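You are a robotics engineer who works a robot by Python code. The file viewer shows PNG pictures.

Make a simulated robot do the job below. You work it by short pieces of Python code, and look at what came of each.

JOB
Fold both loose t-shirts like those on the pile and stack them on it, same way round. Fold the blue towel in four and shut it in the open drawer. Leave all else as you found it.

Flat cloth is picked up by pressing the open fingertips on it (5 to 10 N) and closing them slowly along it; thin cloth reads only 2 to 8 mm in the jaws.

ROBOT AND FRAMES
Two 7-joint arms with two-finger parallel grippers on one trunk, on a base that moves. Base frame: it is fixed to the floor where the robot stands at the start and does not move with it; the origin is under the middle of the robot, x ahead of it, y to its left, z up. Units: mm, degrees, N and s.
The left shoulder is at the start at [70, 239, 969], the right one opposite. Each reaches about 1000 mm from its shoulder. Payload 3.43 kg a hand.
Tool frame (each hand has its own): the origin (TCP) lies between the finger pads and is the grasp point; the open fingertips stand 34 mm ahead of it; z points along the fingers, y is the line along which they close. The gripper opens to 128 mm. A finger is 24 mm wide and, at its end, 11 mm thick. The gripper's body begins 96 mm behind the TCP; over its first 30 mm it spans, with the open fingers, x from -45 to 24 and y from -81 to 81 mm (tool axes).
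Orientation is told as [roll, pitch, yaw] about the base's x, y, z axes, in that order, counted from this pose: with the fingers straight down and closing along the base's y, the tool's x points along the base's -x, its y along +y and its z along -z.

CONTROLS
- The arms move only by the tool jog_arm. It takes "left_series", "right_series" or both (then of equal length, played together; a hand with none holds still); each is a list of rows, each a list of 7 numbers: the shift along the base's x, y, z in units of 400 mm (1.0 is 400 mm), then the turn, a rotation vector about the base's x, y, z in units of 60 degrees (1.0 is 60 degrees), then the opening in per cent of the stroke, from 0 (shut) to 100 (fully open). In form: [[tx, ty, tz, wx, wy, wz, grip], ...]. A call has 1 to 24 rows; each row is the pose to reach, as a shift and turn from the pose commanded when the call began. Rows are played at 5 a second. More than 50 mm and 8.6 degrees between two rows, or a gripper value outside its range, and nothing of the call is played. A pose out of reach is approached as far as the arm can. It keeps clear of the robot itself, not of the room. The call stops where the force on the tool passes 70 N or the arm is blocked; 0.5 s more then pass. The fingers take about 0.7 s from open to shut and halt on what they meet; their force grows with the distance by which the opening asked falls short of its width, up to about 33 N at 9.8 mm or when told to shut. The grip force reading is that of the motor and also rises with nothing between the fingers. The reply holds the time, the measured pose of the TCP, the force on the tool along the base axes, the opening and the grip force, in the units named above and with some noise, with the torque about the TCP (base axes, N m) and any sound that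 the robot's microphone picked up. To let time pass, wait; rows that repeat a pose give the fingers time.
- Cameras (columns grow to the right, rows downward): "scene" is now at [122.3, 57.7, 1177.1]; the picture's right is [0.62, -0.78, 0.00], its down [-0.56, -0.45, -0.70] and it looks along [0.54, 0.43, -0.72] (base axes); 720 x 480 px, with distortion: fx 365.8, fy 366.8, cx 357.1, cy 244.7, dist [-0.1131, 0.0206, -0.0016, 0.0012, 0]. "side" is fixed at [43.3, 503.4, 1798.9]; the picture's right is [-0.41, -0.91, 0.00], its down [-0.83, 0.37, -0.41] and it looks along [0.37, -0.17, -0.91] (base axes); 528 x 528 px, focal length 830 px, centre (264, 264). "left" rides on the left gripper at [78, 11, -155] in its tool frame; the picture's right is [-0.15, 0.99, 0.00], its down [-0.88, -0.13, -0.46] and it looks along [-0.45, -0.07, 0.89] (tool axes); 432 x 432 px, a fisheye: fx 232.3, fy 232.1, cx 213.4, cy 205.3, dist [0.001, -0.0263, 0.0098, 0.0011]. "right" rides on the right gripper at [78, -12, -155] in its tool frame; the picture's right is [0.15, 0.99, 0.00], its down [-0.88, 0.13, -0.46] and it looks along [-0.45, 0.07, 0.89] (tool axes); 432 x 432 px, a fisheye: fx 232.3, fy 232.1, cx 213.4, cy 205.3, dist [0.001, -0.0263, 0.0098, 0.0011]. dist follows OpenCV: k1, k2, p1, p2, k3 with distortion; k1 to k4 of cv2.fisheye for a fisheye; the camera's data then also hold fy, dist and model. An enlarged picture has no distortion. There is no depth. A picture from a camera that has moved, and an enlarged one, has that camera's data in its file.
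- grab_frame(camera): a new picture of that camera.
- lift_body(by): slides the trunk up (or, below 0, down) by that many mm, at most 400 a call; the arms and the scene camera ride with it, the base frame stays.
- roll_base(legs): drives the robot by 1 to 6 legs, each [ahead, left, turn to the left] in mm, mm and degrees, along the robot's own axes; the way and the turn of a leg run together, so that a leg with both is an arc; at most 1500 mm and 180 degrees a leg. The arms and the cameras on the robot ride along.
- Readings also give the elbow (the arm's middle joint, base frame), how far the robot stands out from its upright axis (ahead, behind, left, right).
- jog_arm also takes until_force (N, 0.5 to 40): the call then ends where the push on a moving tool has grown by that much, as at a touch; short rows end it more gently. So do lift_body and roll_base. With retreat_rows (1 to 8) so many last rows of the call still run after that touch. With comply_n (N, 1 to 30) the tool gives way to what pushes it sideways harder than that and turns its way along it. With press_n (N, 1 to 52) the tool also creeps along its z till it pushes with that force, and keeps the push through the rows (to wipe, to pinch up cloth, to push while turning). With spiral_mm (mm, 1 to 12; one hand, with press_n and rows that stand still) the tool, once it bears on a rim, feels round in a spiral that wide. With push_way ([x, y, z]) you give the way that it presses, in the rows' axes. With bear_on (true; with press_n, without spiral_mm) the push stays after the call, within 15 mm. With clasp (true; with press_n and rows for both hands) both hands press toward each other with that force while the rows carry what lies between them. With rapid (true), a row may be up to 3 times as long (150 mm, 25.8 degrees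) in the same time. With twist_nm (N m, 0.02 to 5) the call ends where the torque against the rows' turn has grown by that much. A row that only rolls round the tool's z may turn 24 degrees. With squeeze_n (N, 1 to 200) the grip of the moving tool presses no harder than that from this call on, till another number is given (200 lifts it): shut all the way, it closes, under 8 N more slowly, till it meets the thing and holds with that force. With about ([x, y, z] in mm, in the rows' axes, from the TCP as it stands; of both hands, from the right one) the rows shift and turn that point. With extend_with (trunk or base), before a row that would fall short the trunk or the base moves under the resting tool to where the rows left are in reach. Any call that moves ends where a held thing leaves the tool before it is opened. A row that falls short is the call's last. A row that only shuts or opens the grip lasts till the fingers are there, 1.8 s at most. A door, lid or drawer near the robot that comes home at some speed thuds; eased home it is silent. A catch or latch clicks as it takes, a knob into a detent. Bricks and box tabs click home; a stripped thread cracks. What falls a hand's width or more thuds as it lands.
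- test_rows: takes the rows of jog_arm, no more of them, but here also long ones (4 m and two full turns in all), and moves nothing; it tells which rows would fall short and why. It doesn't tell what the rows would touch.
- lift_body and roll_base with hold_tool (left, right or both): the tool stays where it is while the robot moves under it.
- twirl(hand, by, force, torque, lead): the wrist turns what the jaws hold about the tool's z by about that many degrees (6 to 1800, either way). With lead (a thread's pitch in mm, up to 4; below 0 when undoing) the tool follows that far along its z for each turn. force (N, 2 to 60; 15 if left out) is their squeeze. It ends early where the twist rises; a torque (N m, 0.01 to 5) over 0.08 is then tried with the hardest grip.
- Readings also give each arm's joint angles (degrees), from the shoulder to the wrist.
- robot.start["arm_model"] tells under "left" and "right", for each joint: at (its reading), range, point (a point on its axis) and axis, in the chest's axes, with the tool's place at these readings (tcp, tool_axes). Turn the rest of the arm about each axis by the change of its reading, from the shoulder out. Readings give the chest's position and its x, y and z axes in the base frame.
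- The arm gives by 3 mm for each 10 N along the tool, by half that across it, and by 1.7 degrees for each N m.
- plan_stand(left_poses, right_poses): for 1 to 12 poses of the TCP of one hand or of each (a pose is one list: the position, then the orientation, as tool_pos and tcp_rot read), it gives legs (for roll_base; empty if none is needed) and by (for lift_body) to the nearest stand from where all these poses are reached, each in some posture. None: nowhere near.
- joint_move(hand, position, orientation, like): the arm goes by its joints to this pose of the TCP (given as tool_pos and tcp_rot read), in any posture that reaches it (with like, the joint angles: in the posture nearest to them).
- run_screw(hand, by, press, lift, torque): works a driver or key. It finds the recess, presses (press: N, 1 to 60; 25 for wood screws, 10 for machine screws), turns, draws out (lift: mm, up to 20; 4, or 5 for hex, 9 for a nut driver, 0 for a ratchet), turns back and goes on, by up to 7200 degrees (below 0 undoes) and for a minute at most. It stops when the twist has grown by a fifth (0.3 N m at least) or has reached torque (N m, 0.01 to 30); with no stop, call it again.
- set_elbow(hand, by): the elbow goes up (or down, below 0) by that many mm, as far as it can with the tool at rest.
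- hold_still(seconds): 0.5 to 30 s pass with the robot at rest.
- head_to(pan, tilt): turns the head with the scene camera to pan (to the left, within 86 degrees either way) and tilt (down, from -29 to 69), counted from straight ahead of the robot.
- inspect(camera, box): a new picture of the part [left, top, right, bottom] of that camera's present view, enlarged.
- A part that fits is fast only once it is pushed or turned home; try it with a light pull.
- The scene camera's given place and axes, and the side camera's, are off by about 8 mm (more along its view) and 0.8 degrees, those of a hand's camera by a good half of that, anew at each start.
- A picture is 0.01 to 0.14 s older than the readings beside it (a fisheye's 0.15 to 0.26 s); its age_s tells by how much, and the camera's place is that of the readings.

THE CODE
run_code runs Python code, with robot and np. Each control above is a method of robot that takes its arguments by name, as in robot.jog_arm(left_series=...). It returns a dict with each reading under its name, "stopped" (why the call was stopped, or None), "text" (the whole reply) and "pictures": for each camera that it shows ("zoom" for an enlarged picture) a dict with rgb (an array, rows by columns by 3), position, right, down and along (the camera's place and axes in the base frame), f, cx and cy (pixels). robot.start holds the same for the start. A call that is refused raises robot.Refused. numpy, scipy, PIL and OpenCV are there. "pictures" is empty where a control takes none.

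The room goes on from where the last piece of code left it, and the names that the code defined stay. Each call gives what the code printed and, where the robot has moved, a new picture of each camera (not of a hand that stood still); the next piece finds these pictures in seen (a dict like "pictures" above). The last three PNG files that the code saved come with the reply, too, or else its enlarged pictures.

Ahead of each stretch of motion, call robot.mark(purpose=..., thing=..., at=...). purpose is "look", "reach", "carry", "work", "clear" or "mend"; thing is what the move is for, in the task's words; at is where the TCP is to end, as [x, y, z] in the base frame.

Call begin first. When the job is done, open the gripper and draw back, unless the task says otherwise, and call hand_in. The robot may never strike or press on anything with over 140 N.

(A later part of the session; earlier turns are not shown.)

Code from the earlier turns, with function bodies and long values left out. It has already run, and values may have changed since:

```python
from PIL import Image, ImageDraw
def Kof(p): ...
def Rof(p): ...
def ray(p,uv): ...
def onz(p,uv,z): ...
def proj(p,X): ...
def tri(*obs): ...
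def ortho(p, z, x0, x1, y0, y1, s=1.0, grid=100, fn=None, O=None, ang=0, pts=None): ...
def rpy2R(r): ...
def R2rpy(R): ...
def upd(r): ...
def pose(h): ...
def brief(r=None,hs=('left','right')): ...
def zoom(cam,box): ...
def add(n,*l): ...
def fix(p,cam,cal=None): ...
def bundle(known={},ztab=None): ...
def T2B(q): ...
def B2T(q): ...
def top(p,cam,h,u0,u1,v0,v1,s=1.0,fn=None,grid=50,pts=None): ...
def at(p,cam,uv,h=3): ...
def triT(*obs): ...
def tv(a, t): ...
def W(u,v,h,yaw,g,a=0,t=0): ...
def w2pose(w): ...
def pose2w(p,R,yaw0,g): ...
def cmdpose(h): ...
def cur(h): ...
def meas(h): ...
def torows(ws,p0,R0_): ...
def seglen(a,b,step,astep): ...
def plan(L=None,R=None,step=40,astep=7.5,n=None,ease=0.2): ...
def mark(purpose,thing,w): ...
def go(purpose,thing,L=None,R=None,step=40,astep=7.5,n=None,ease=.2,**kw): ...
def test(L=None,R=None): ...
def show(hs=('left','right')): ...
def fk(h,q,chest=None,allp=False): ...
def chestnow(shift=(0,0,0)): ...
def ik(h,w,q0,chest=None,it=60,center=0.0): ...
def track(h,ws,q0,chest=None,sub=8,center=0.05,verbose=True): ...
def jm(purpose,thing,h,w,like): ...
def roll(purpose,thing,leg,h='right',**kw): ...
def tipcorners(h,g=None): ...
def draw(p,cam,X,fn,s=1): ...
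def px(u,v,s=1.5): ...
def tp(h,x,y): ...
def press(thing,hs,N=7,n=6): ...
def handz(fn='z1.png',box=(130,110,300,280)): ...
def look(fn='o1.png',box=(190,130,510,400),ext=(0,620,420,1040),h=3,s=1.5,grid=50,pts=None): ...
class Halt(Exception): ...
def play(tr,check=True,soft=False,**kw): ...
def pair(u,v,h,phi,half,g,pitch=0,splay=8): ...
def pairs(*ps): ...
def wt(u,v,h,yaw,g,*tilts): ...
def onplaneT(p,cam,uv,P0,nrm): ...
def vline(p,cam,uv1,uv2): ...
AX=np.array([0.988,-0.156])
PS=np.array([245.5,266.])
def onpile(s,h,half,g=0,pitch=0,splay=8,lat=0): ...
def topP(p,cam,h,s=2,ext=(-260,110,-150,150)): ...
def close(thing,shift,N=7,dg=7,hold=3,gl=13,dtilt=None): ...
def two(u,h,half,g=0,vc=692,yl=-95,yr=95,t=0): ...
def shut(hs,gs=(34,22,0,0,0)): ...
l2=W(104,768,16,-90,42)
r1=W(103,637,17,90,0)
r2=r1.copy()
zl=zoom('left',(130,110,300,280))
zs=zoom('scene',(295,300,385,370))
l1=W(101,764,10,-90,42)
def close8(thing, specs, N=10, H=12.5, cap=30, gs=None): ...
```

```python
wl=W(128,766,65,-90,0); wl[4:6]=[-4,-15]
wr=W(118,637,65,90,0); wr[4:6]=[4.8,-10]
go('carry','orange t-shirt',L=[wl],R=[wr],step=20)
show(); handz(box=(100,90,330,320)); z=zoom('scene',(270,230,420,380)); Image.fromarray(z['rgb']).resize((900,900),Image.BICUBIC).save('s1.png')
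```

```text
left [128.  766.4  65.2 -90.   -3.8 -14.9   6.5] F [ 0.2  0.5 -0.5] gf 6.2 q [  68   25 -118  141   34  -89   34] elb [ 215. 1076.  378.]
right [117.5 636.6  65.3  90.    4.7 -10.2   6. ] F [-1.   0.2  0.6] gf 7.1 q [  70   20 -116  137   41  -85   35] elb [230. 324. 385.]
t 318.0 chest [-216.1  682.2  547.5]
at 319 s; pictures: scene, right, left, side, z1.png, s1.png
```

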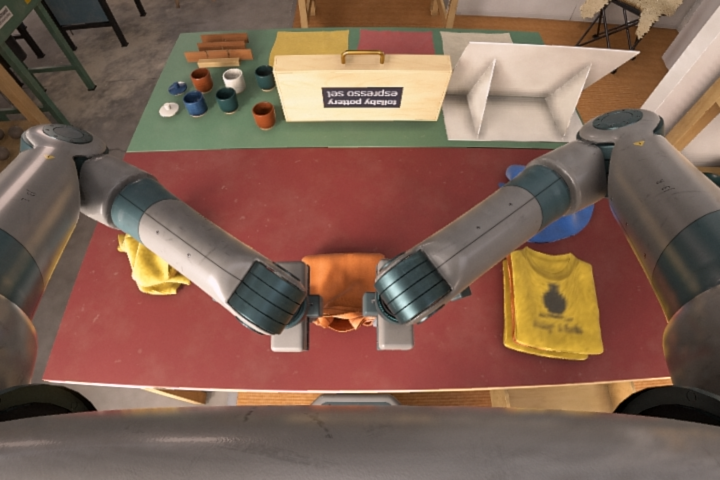

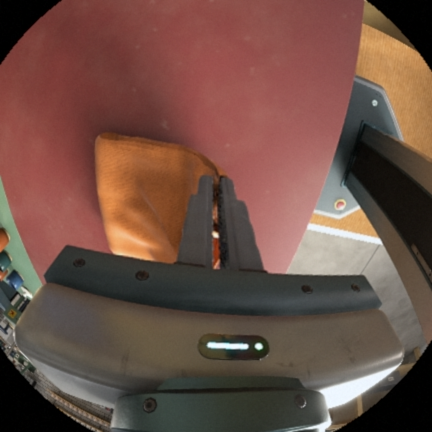

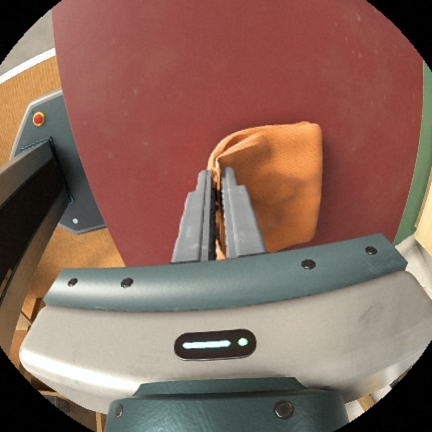

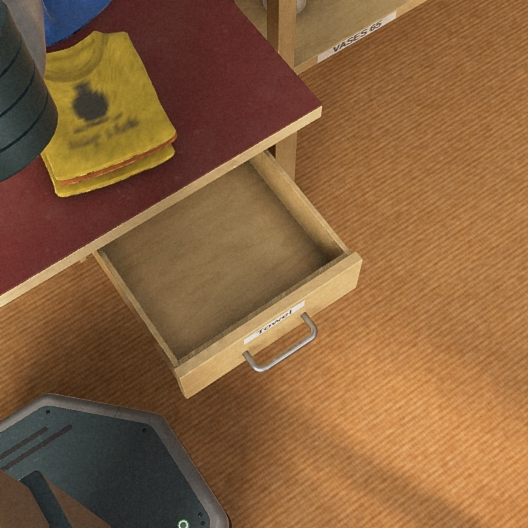

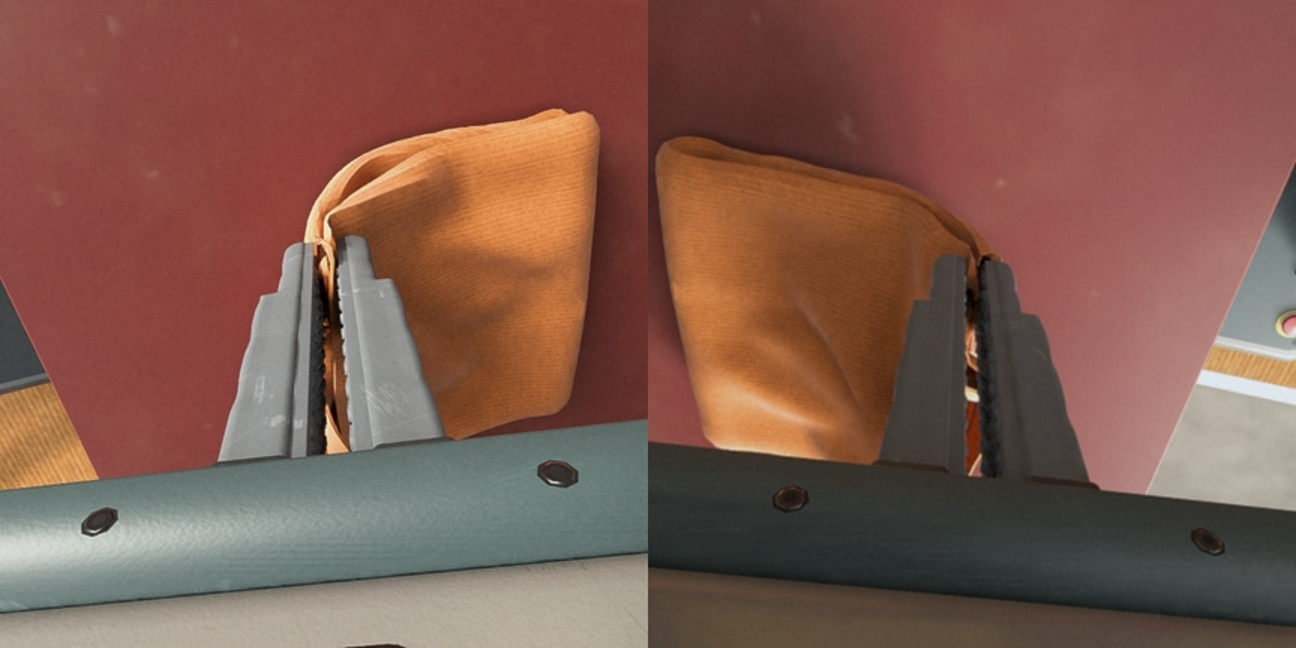

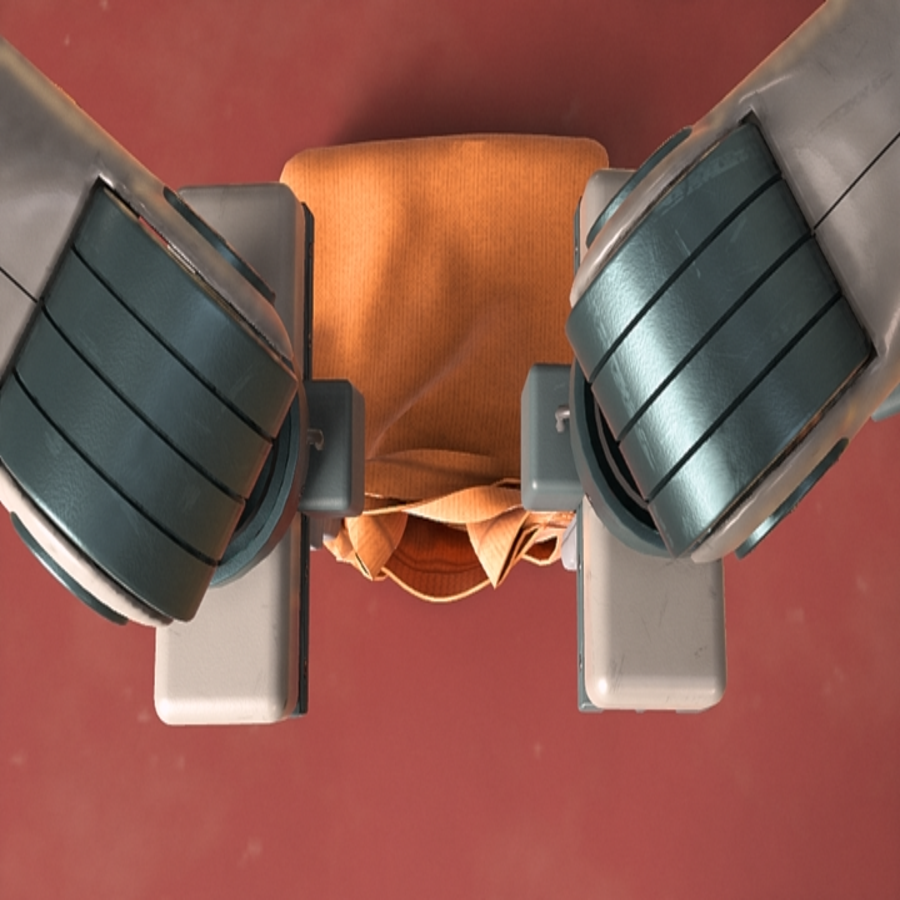

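```python
def skew(p,dl):  # left hand offset (du,dv,dh)
    l,r=p; l=l.copy(); l[:3]+=dl; return l,r
p1=skew(pair(175,701,150,90,65,0,pitch=-3,splay=5),(4,0,-5))
p2=skew(pair(228,690,240,87,65,0,pitch=8,splay=6),(0,0,-10))
p3=skew(pair(215,665,285,83,65,0,pitch=14,splay=7),(0,0,-12))
go('carry','orange t-shirt',**pairs(p1,p2,p3),step=35)
show()
roll('carry','orange t-shirt',[-118,-352,0])
show()
z=zoom('scene',(250,170,500,400)); Image.fromarray(z['rgb']).resize((1000,920),Image.BICUBIC).save('s1.png')
z=zoom('side',(0,0,260,260)); Image.fromarray(z['rgb']).resize((900,900),Image.BICUBIC).save('s2.png')
```

```text
left [224.1 729.2 273.4 -96.9  -5.   14.5   6.5] F [ 0.5 -0.2 -0.2] gf 6.1 q [ 93  27 -95 116 105 -81 -10] elb [ 246. 1087.  560.]
right [207.2 600.  285.4  83.1   8.4  12.8   6. ] F [-0.5 -0.6 -0.3] gf 6.9 q [ 94  34 -94 123 104 -79   4] elb [219. 226. 564.]
t 321.2 chest [-215.   682.   545.9]
left [105.8 381.7 272.3 -96.8  -5.1  14.5   6.5] F [ 0.6 -0.2 -0.3] gf 5.7 q [ 93  27 -96 116 105 -81 -10] elb [127. 737. 559.]
right [ 88.8 252.4 284.7  83.    8.2  12.9   6. ] F [-0.7 -1.   0.1] gf 6.4 q [ 94  34 -94 123 104 -79   4] elb [ 101. -123.  564.]
t 323.8 chest [-333.1  334.2  545.9]
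at 324 s; pictures: scene, right, left, side, s1.png, s2.png
```

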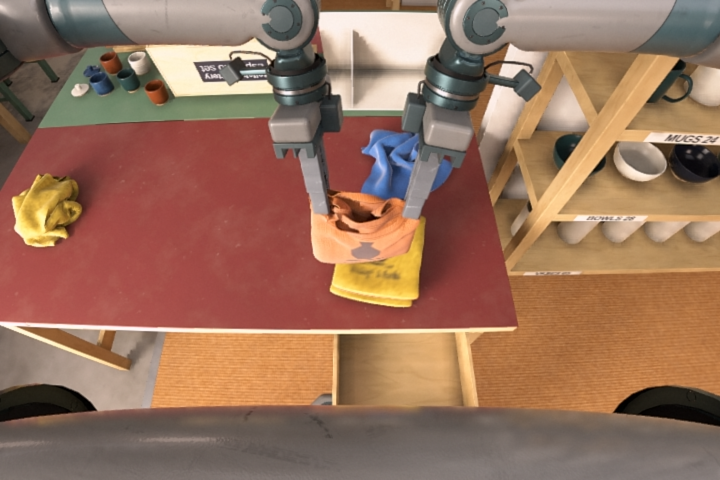

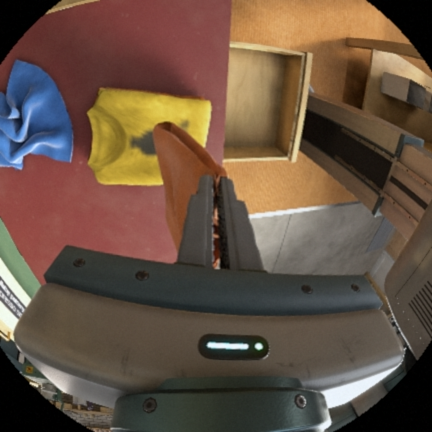

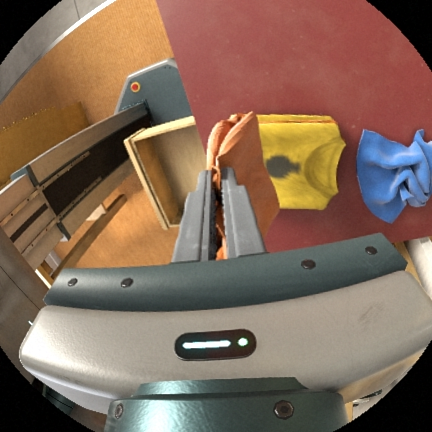

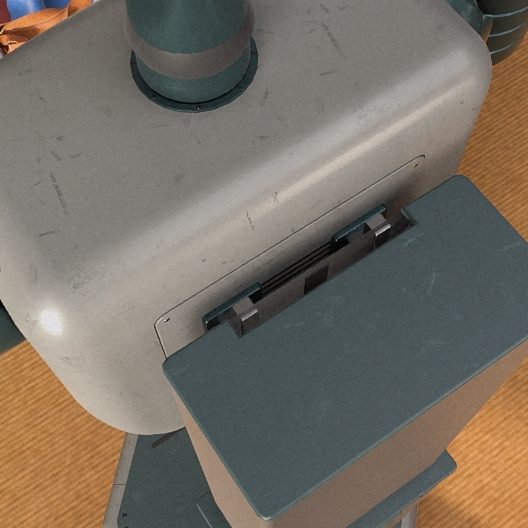

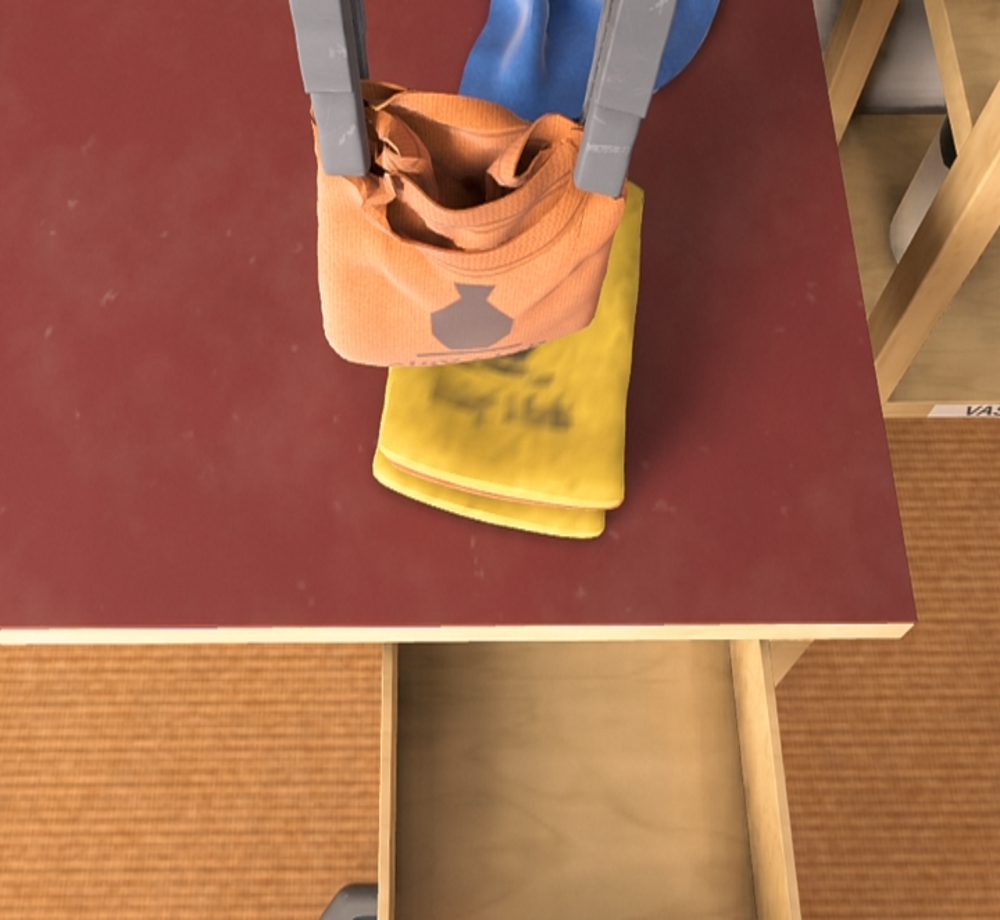

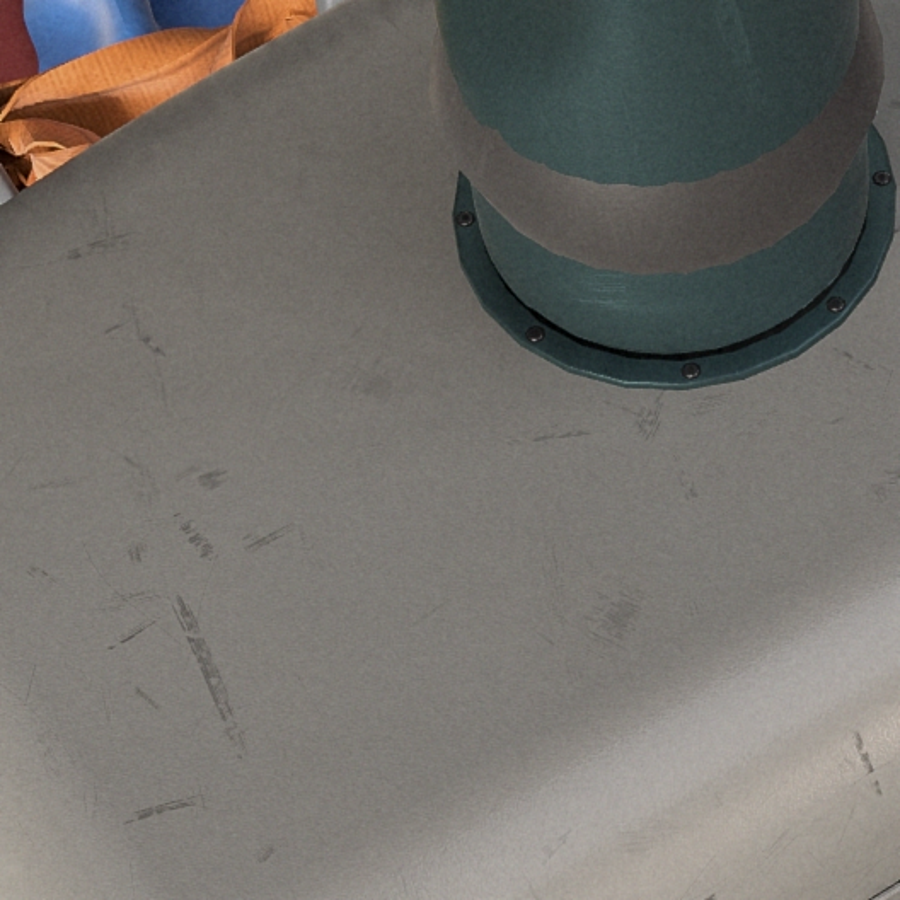

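```python
print(triT((seen['scene'],'scene',(317,259)),(seen['left'],'left',(250,113))))
print(triT((seen['scene'],'scene',(408,252)),(seen['right'],'right',(162,124))))
handz(box=(120,70,320,270))
topP(seen['right'],'right',57)
```

```text
(array([117.5, 401.3,  85.4]), [6.7, 6.7])
(array([125.3, 232.9,  99.6]), [5.6, 5.6])
at 326 s; pictures: z1.png
```

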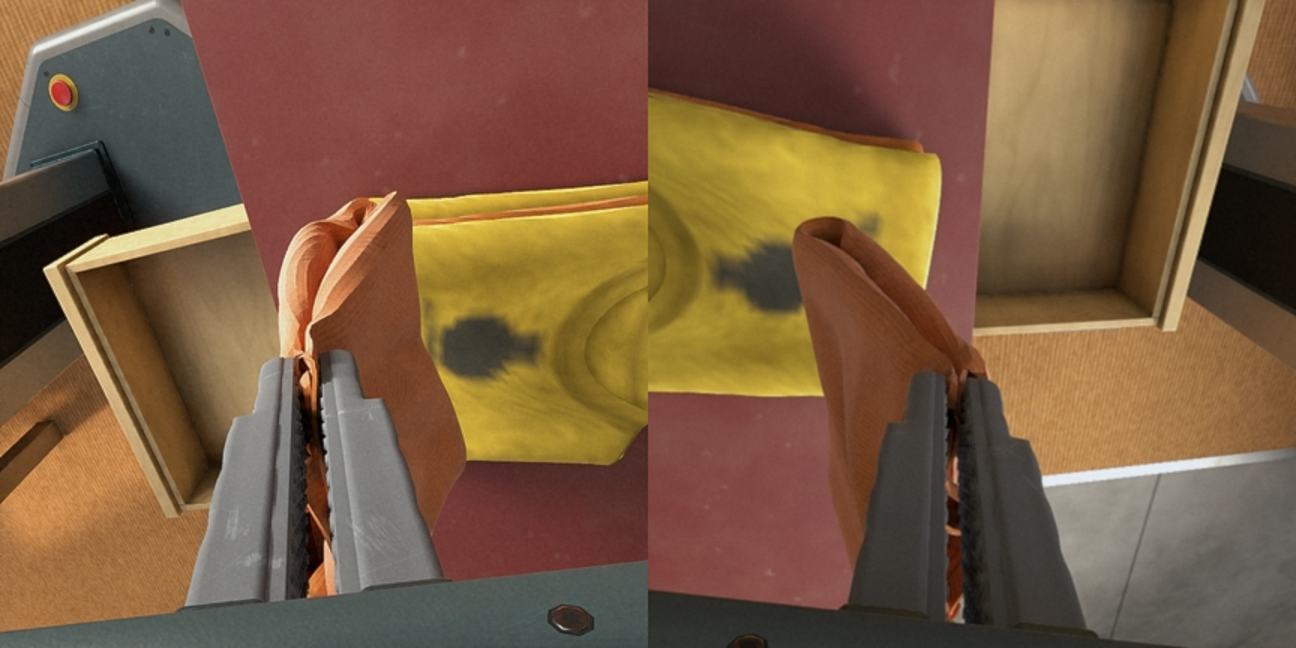

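```python
def op(s,h,pitch,ds=0,dh=0,g=0,half=66,splay=7):
    return skew(onpile(s,h,half,g,pitch,splay),(ds*AX[0],ds*AX[1],dh))
ps=[op(-222,268,16,0,-6),op(-228,228,16,0,-5),op(-170,222,14,0,-5),op(-110,195,16,-2,-4),op(-56,142,22,-4,-3),op(-22,92,28,-5,-1),op(-13,76,30,-5,0)]
go('carry','orange t-shirt',**pairs(*ps),step=22)
show()
z=zoom('scene',(290,170,470,330)); Image.fromarray(z['rgb']).save('s1.png')
topP(z,'scene',72).save('o1.png') if hasattr(topP(z,'scene',72),'save') else Image.fromarray(topP(z,'scene',72)).save('o1.png')
handz(box=(100,80,330,310))
```

```text
left [237.1 332.8  76.3 -99.   -2.3  30.6   7. ] F [-0.8 -1.7  2.5] gf 7.6 q [  74    4 -100   52  108  -90  -52] elb [143. 570. 418.]
right [221.5 201.   76.2  81.2  12.   28.5   6.2] F [-1.8 -2.   0.6] gf 7.2 q [ 74  26 -99  72 110 -82 -40] elb [112. -66. 426.]
t 332.1 chest [-333.4  330.5  545.9]
at 333 s; pictures: scene, right, left, side, s1.png, o1.png, z1.png
```

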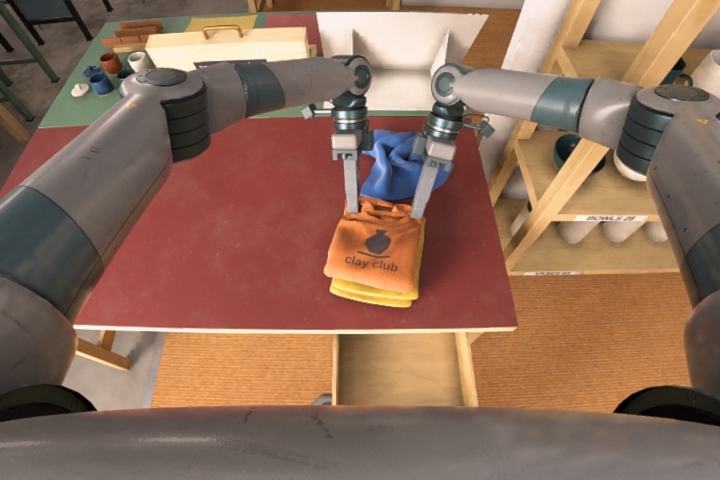

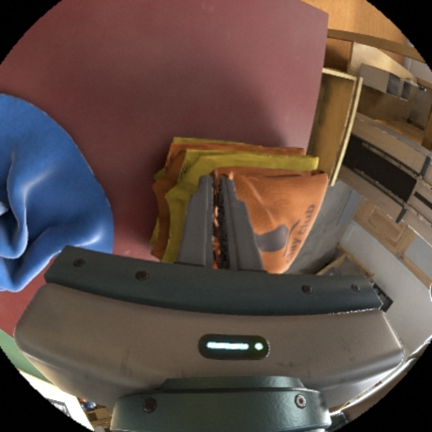

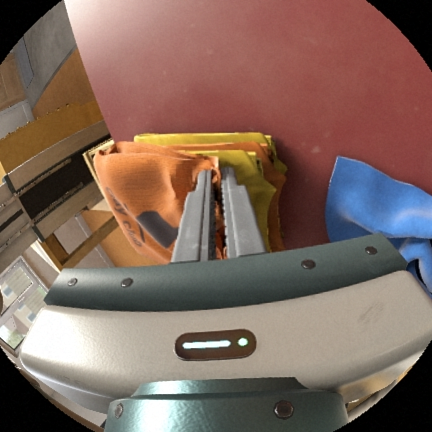

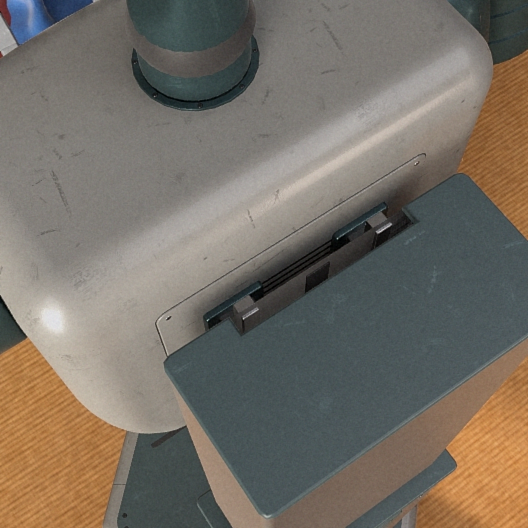

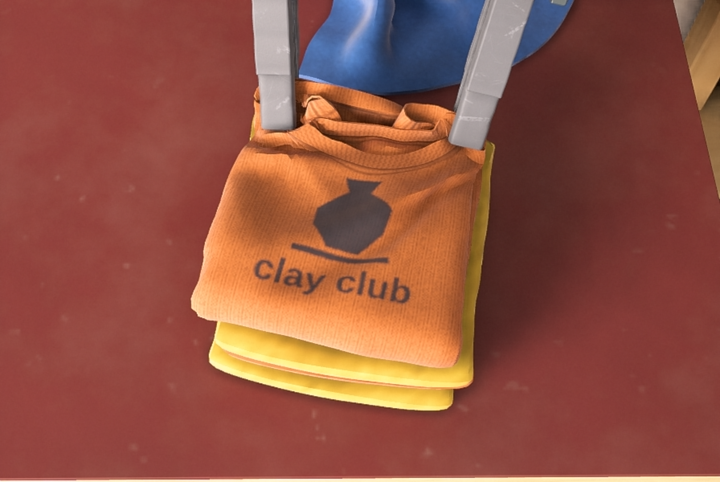

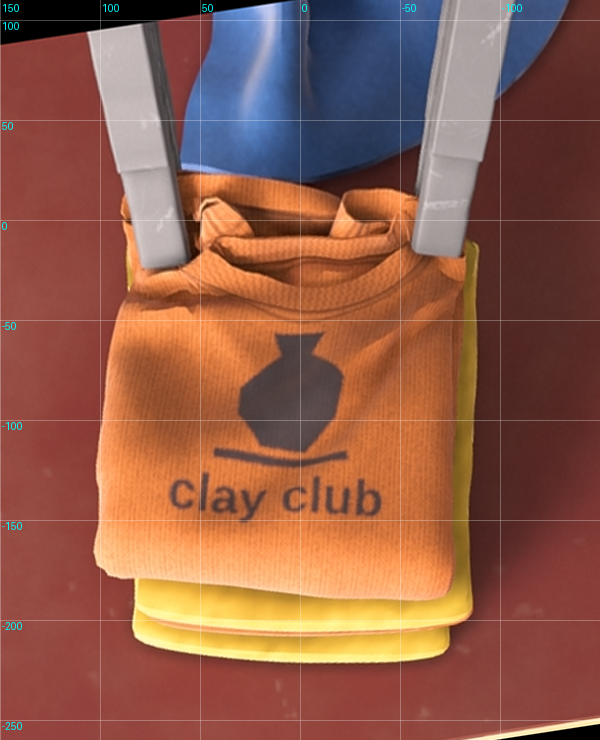

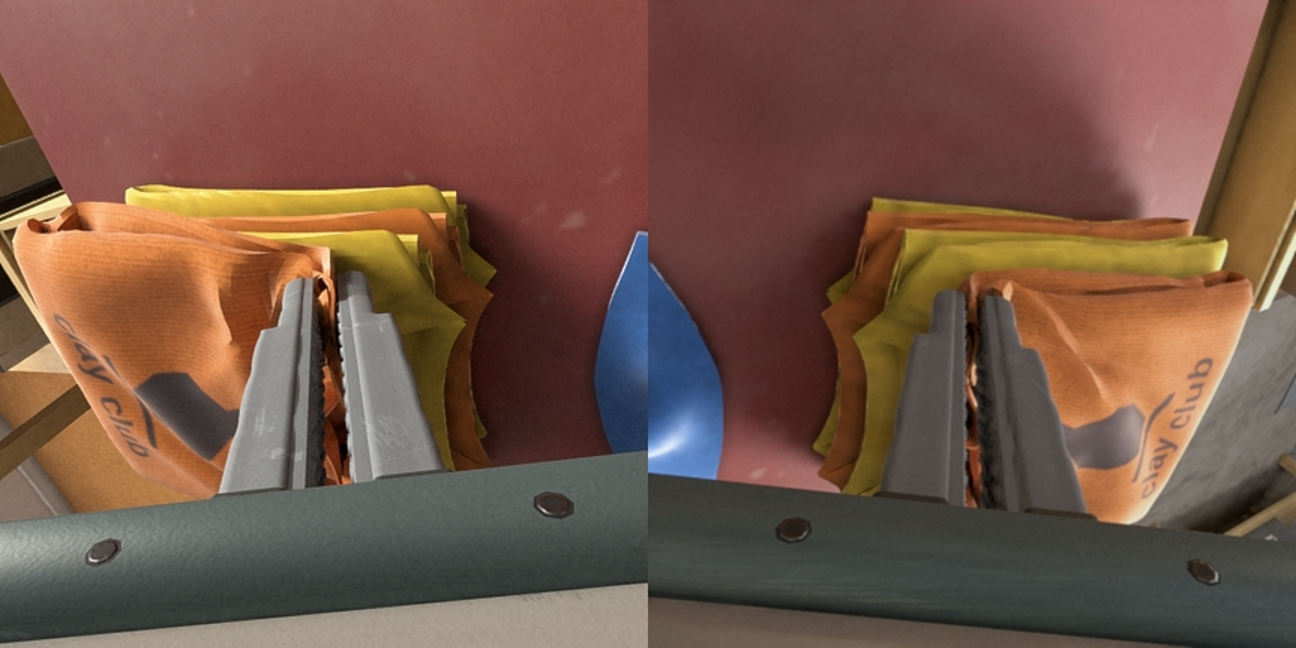

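```python
ps=[op(-10,76,29,-5,0,g=14),op(-4,76,27,-5,0,g=20),op(14,76,22,-3,0,g=20),op(34,77,17,0,0,g=20),op(42,100,14,0,0,g=24),op(20,160,12,0,0,g=30,half=90)]
go('clear','orange t-shirt',**pairs(*ps),step=14)
show()
z=zoom('scene',(300,175,460,320)); Image.fromarray(z['rgb']).save('s1.png')
def savP(p,cam,h,fn='o1.png',**k):
    im=topP(p,cam,h,**k); (im if hasattr(im,'save') else Image.fromarray(im)).save(fn)
savP(z,'scene',76)
handz(box=(60,80,330,350))
```

```text
left [278.7 350.7 159.7 -99.   -4.9  12.8  29. ] F [ 0.7 -0.1  0.1] gf 0.1 q [ 84  15 -99  76 100 -80 -39] elb [150. 651. 492.]
right [251.7 174.2 159.6  81.    8.6  10.7  30.2] F [-0.4 -0.8  0.2] gf 0.0 q [  84   35 -100   92   98  -76  -26] elb [  96. -127.  499.]
t 336.1 chest [-333.1  330.7  546.4]
at 336 s; pictures: scene, right, left, side, s1.png, o1.png, z1.png
```

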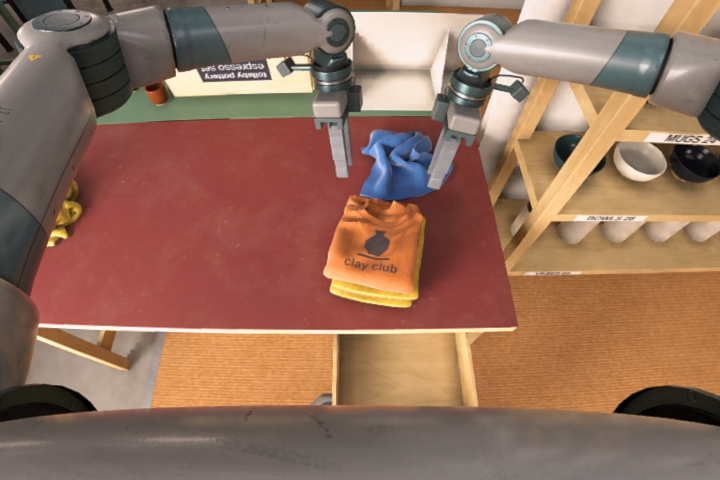

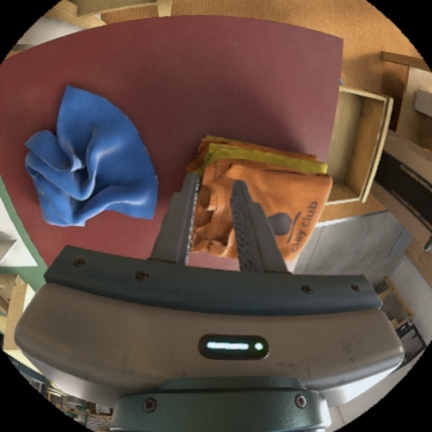

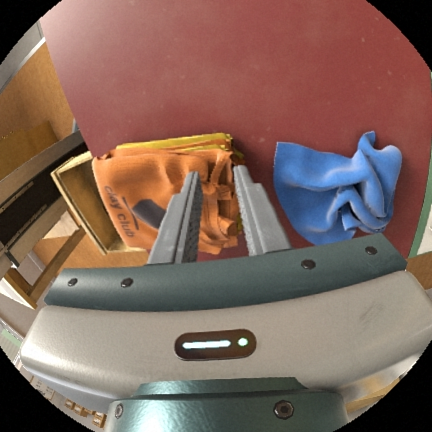

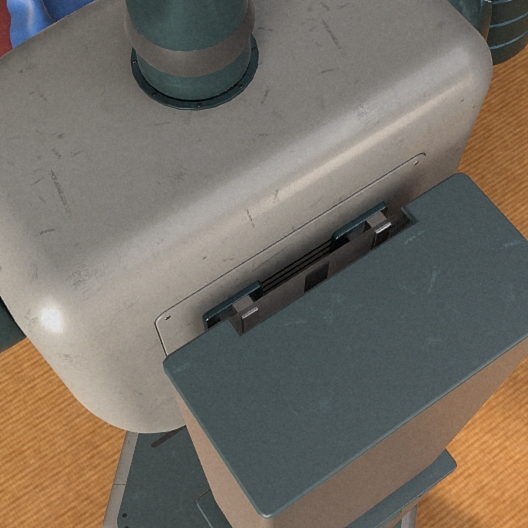

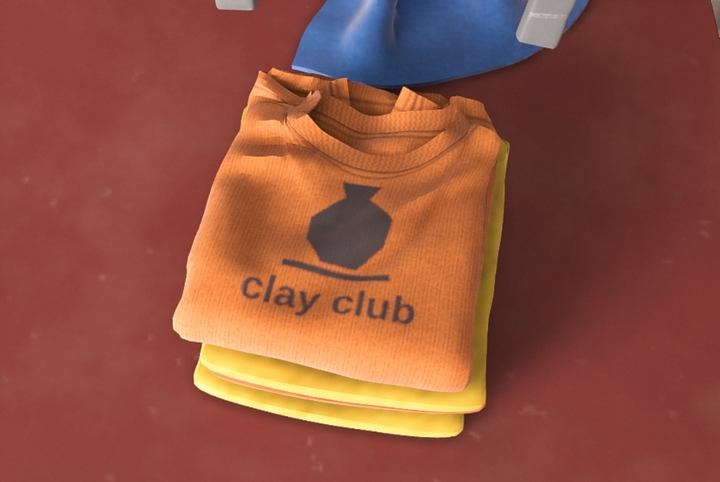

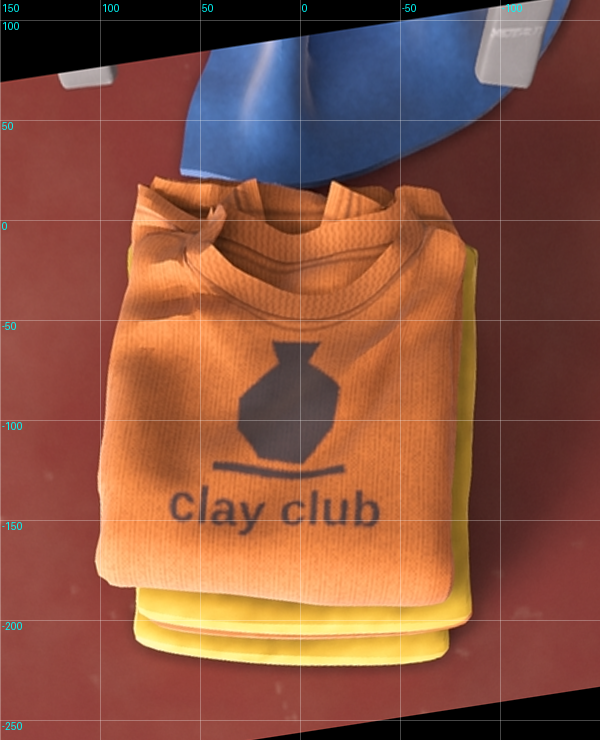

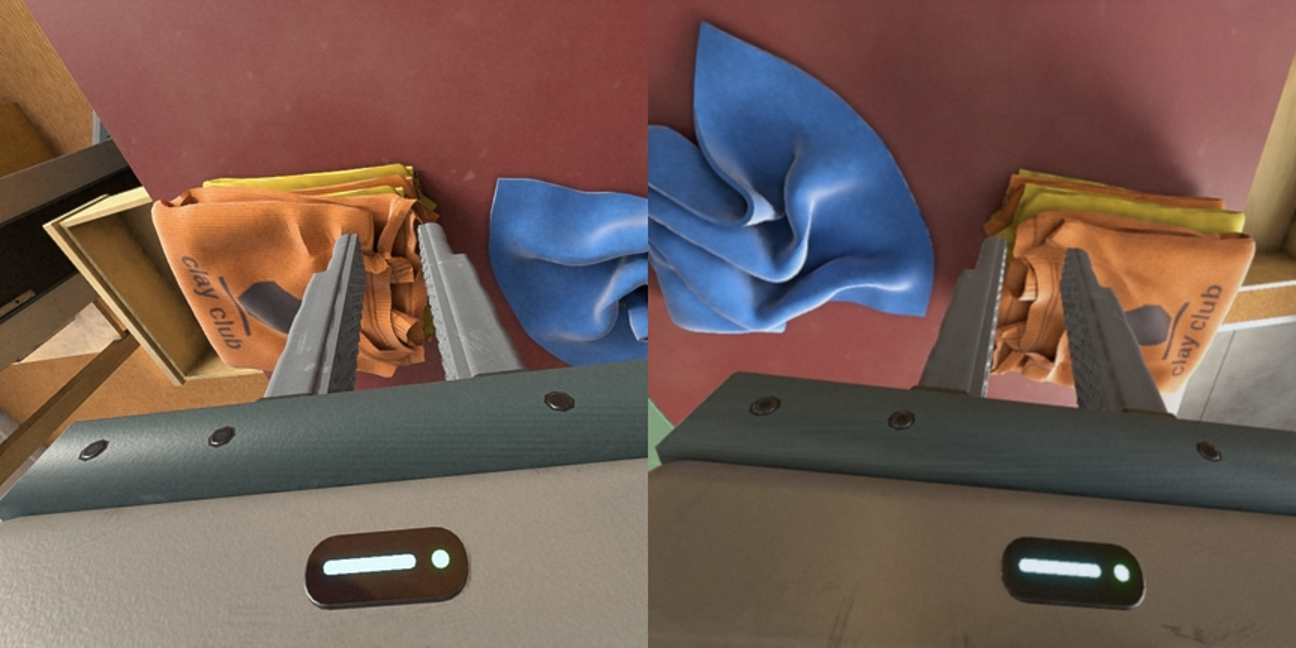

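```python
zs=zoom('scene',(310,185,440,310)); zl=zoom('left',(85,120,255,270)); zr=zoom('right',(180,125,345,280))
ims=[]
for z_,c_ in((zs,'scene'),(zl,'left'),(zr,'right')):
    im=topP(z_,c_,80,ext=(-230,50,-120,130)); im=np.array(im); ims.append(im)
Image.fromarray(np.concatenate(ims,1)).save('o1.png')
TW={}
TW['l']=zoom('left',(262,115,412,262)); TW['r']=zoom('right',(15,75,170,235)); TW['s']=zoom('scene',(345,115,465,210))
Image.fromarray(np.concatenate([TW['l']['rgb'],TW['r']['rgb']],1)).resize((1500,750),Image.BICUBIC).save('z1.png')
Image.fromarray(TW['s']['rgb']).save('s1.png')
```

```text
at 336 s; pictures: o1.png, z1.png, s1.png
```

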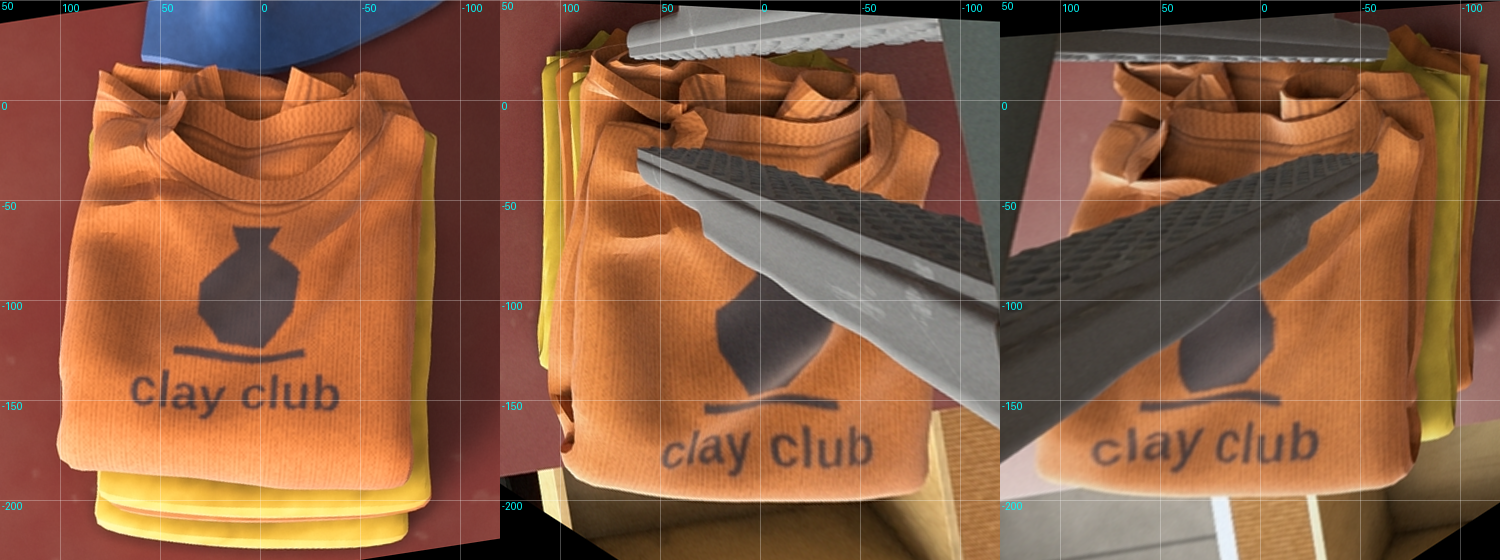

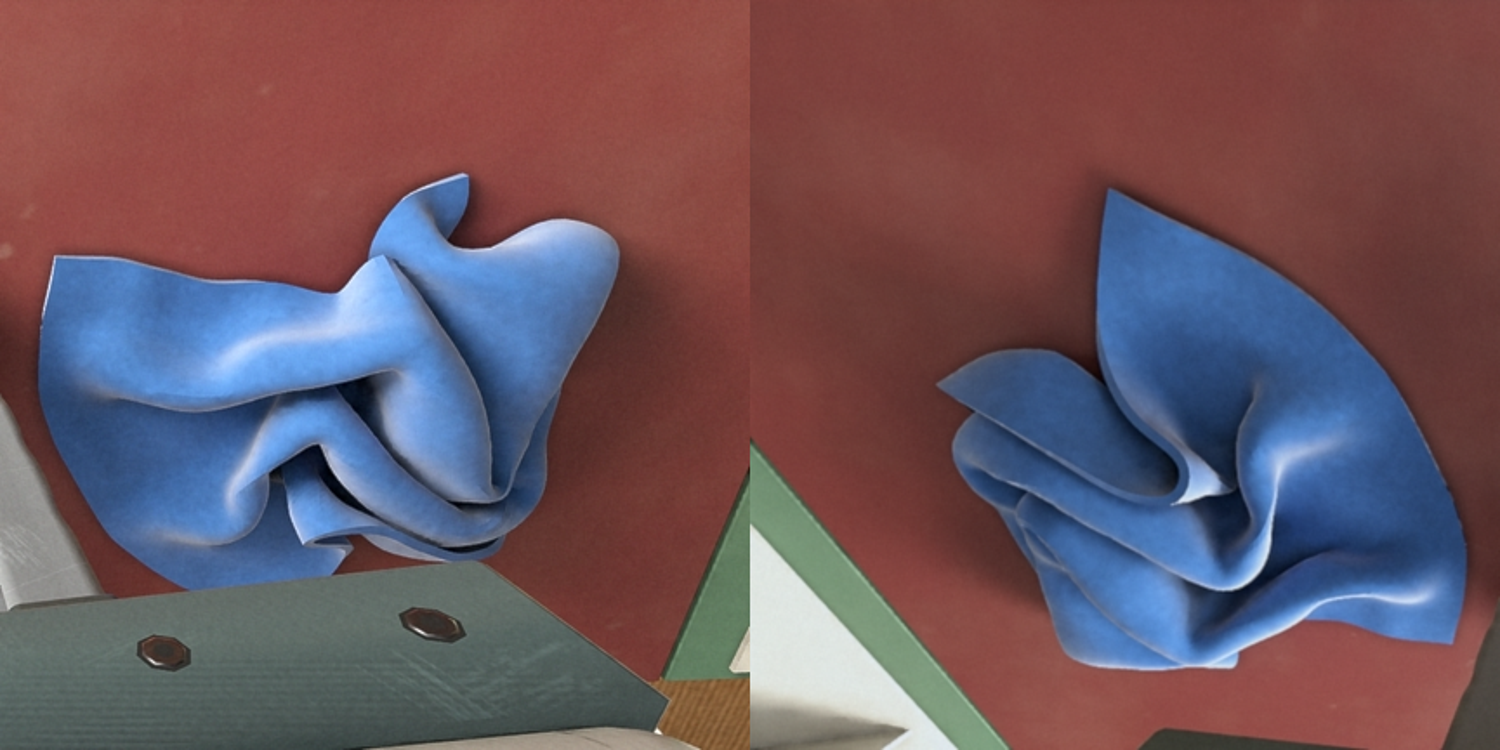

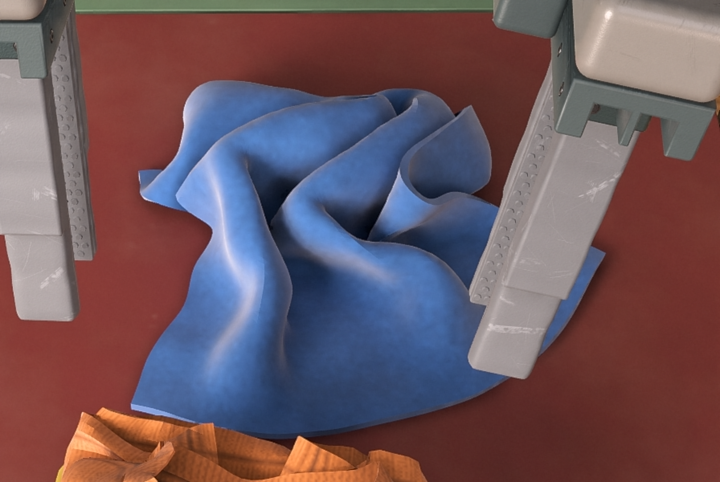

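```python
def P2T(s,l): return PS+AX*s+l*np.array([0.156,0.988])
def pxof(p,cam,s,l,h): return px(p,cam,np.r_[P2T(s,l),h]) 
def o2ray(p,cam,s,l,h0):
    c=B2T(np.array(fix(p,cam)['position'],float)); x=np.r_[P2T(s,l),h0]; d=x-c; return c,d/np.linalg.norm(d)
def tri2(obs,h0=80):
    A=np.zeros((3,3));b=np.zeros(3)
    for p,cam,s,l in obs:
        c,d=o2ray(p,cam,s,l,h0); M=np.eye(3)-np.outer(d,d); A+=M; b+=M@c
    x=np.linalg.solve(A,b); r=x[:2]-PS
    return np.round([r@AX,r@np.array([0.156,0.988]),x[2]],1)
f=lambda x,y,k:(50-y/2,130-(x-500*k)/2)
for nm,a_,b_,c_ in [('barL',(174,350),(705,408),(1140,406)),('barR',(304,353),(838,405),(1280,400)),('c',(135,390),(665,457),(1095,453)),('b',(335,398),(868,455),(1313,447)),('collarR',(367,95),(868,95),(1364,90))]:
    print(nm,tri2([(zs,'scene',*f(*a_,0)),(zl,'left',*f(*b_,1)),(zr,'right',*f(*c_,2))]))
```

```text
barL [-135.7   40.8  100.2]
barR [-135.7  -22.1   97.9]
c [-156.    59.8  101.9]
b [-158.2  -36.8   97.7]
collarR [  3.5 -53.   80.2]
at 336 s; pictures: none, as the robot has not moved
```

```python
def opl(s,h,pitch,g,half,lat=0,splay=6): return onpile(s,h,half,g,pitch,splay,lat)
go('work','orange t-shirt',**pairs(opl(-100,140,6,56,68,12),opl(-138,112,2,56,64,12),opl(-138,86,1,56,64,12)),step=30)
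show()
mark('work','orange t-shirt',cur('right'))
play({h:np.array([cur(h)]*3) for h in('left','right')},press_n=4)
show()
z=zoom('scene',(300,175,460,320)); Image.fromarray(z['rgb']).save('s1.png')
handz(box=(60,80,330,350))
```

```text
left [120.3 362.1  86.  -98.9  -5.4   2.1  56. ] F [-0.2  0.2  0.3] gf 0.0 q [  80   23 -109  115   72  -68   -3] elb [130. 709. 458.]
right [100.6 236.6  85.9  80.8   6.1   0.   53.2] F [-0.7 -0.4  0.9] gf 0.1 q [  77   33 -108  123   66  -70   14] elb [  94. -116.  448.]
t 338.6 chest [-334.4  331.2  544.9]
left [120.3 361.5  82.6 -98.9  -5.4   2.2  56. ] F [0.4 0.4 0.7] gf 0.0 q [  79   23 -109  114   72  -68   -3] elb [130. 708. 455.]
right [100.6 236.1  84.2  80.9   6.1   0.1  53.2] F [-0.6 -0.5  1.2] gf 0.5 q [  77   33 -108  123   66  -70   14] elb [  93. -116.  447.]
t 339.6 chest [-334.3  331.2  544.9]
at 340 s; pictures: scene, right, left, side, s1.png, z1.png
```

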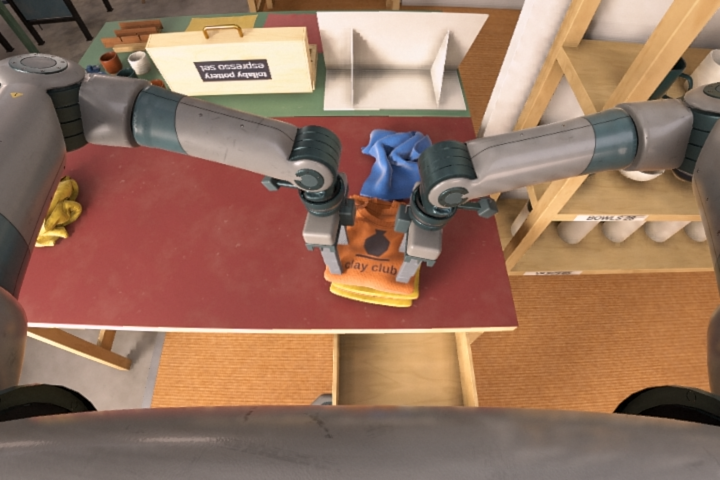

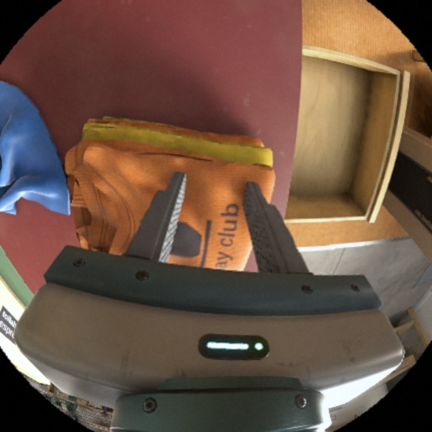

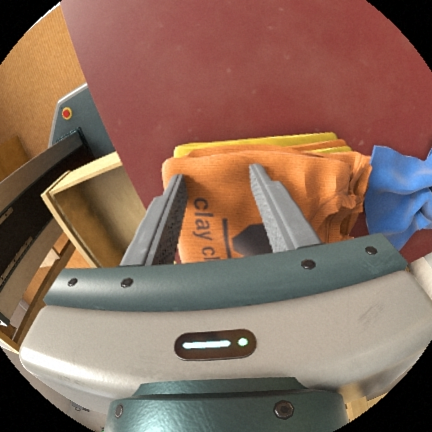

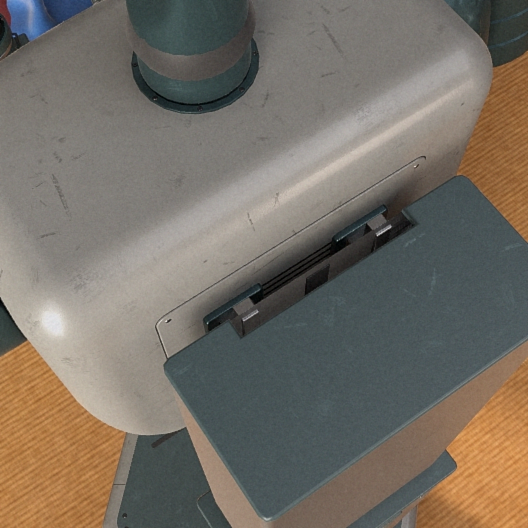

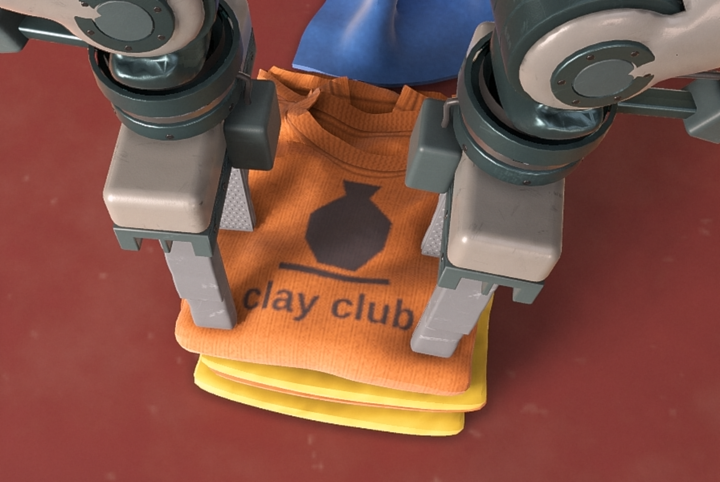

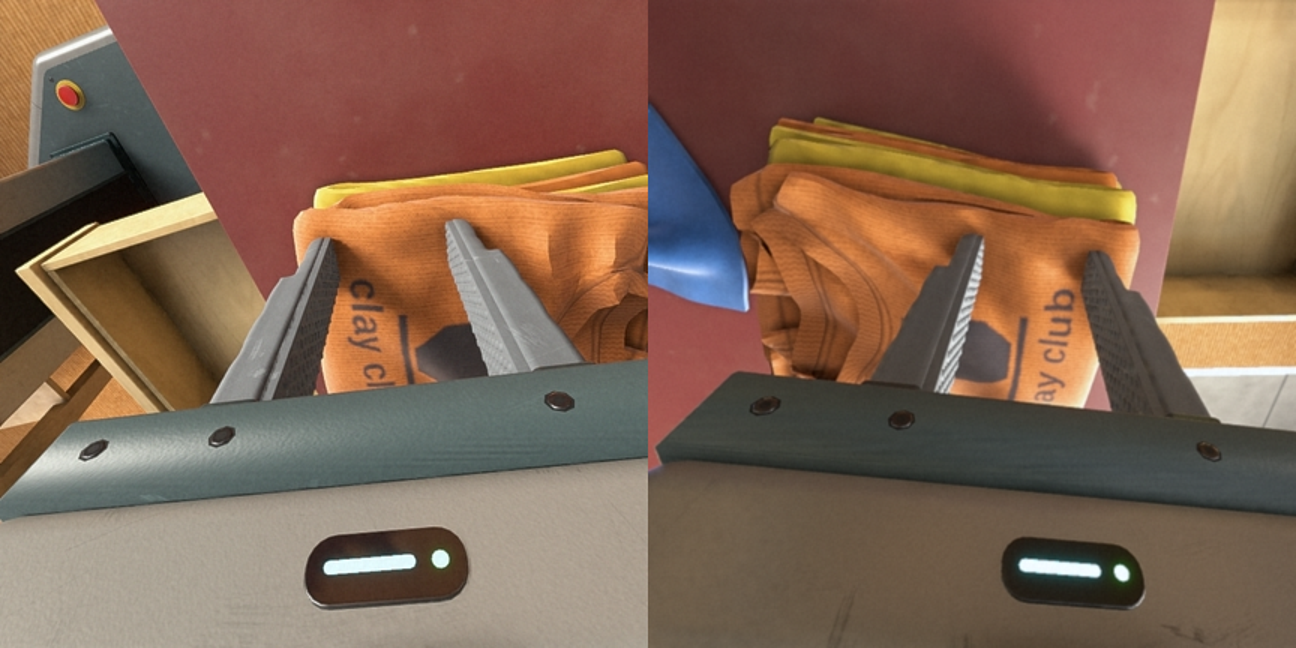

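```python
go('work','orange t-shirt',**pairs(opl(-138,70,1,56,64,12)),step=5,until_force=6,soft=True)
show()
go('clear','orange t-shirt',**pairs(opl(-138,110,4,56,66,12),opl(-90,190,12,50,130,50)),step=30)
show()
zs=zoom('scene',(310,185,440,310)); zl=zoom('left',(110,120,330,340)); zr=zoom('right',(110,60,330,280))
ims=[np.array(topP(z_,c_,90,ext=(-230,50,-120,130))) for z_,c_ in((zs,'scene'),(zl,'left'),(zr,'right'))]
Image.fromarray(np.concatenate(ims,1)).save('o1.png')
```

```text
STOPPED stopped in row 4 (left hand): the force on the tool changed by as much as was asked; the commanded pose now lies on the row's line, as far along as the tool got []
left [121.  362.6  74.8 -99.   -6.    1.6  56. ] F [-0.6 -0.1  3.3] gf 0.0 q [  78   24 -109  114   70  -67   -3] elb [126. 712. 449.]
right [101.3 236.7  74.8  80.9   6.1  -0.1  56. ] F [-1.4 -0.1  3.8] gf 0.0 q [  76   33 -108  122   65  -69   14] elb [  92. -114.  440.]
t 341.2 chest [-334.8  331.2  544.8]
left [184.3 457.3 190.3 -99.   -4.   13.   50. ] F [-0.6 -0.4  0. ] gf 0.1 q [  89   33 -102  104   99  -78  -30] elb [107. 778. 524.]
right [144.  200.4 189.9  80.9   7.7  10.7  50. ] F [-0.9 -0.8 -0.2] gf 0.0 q [  87   38 -101  115   95  -74   -6] elb [  83. -150.  517.]
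t 344.5 chest [-333.8  331.3  543.9]
at 344 s; pictures: scene, right, left, side, o1.png
```

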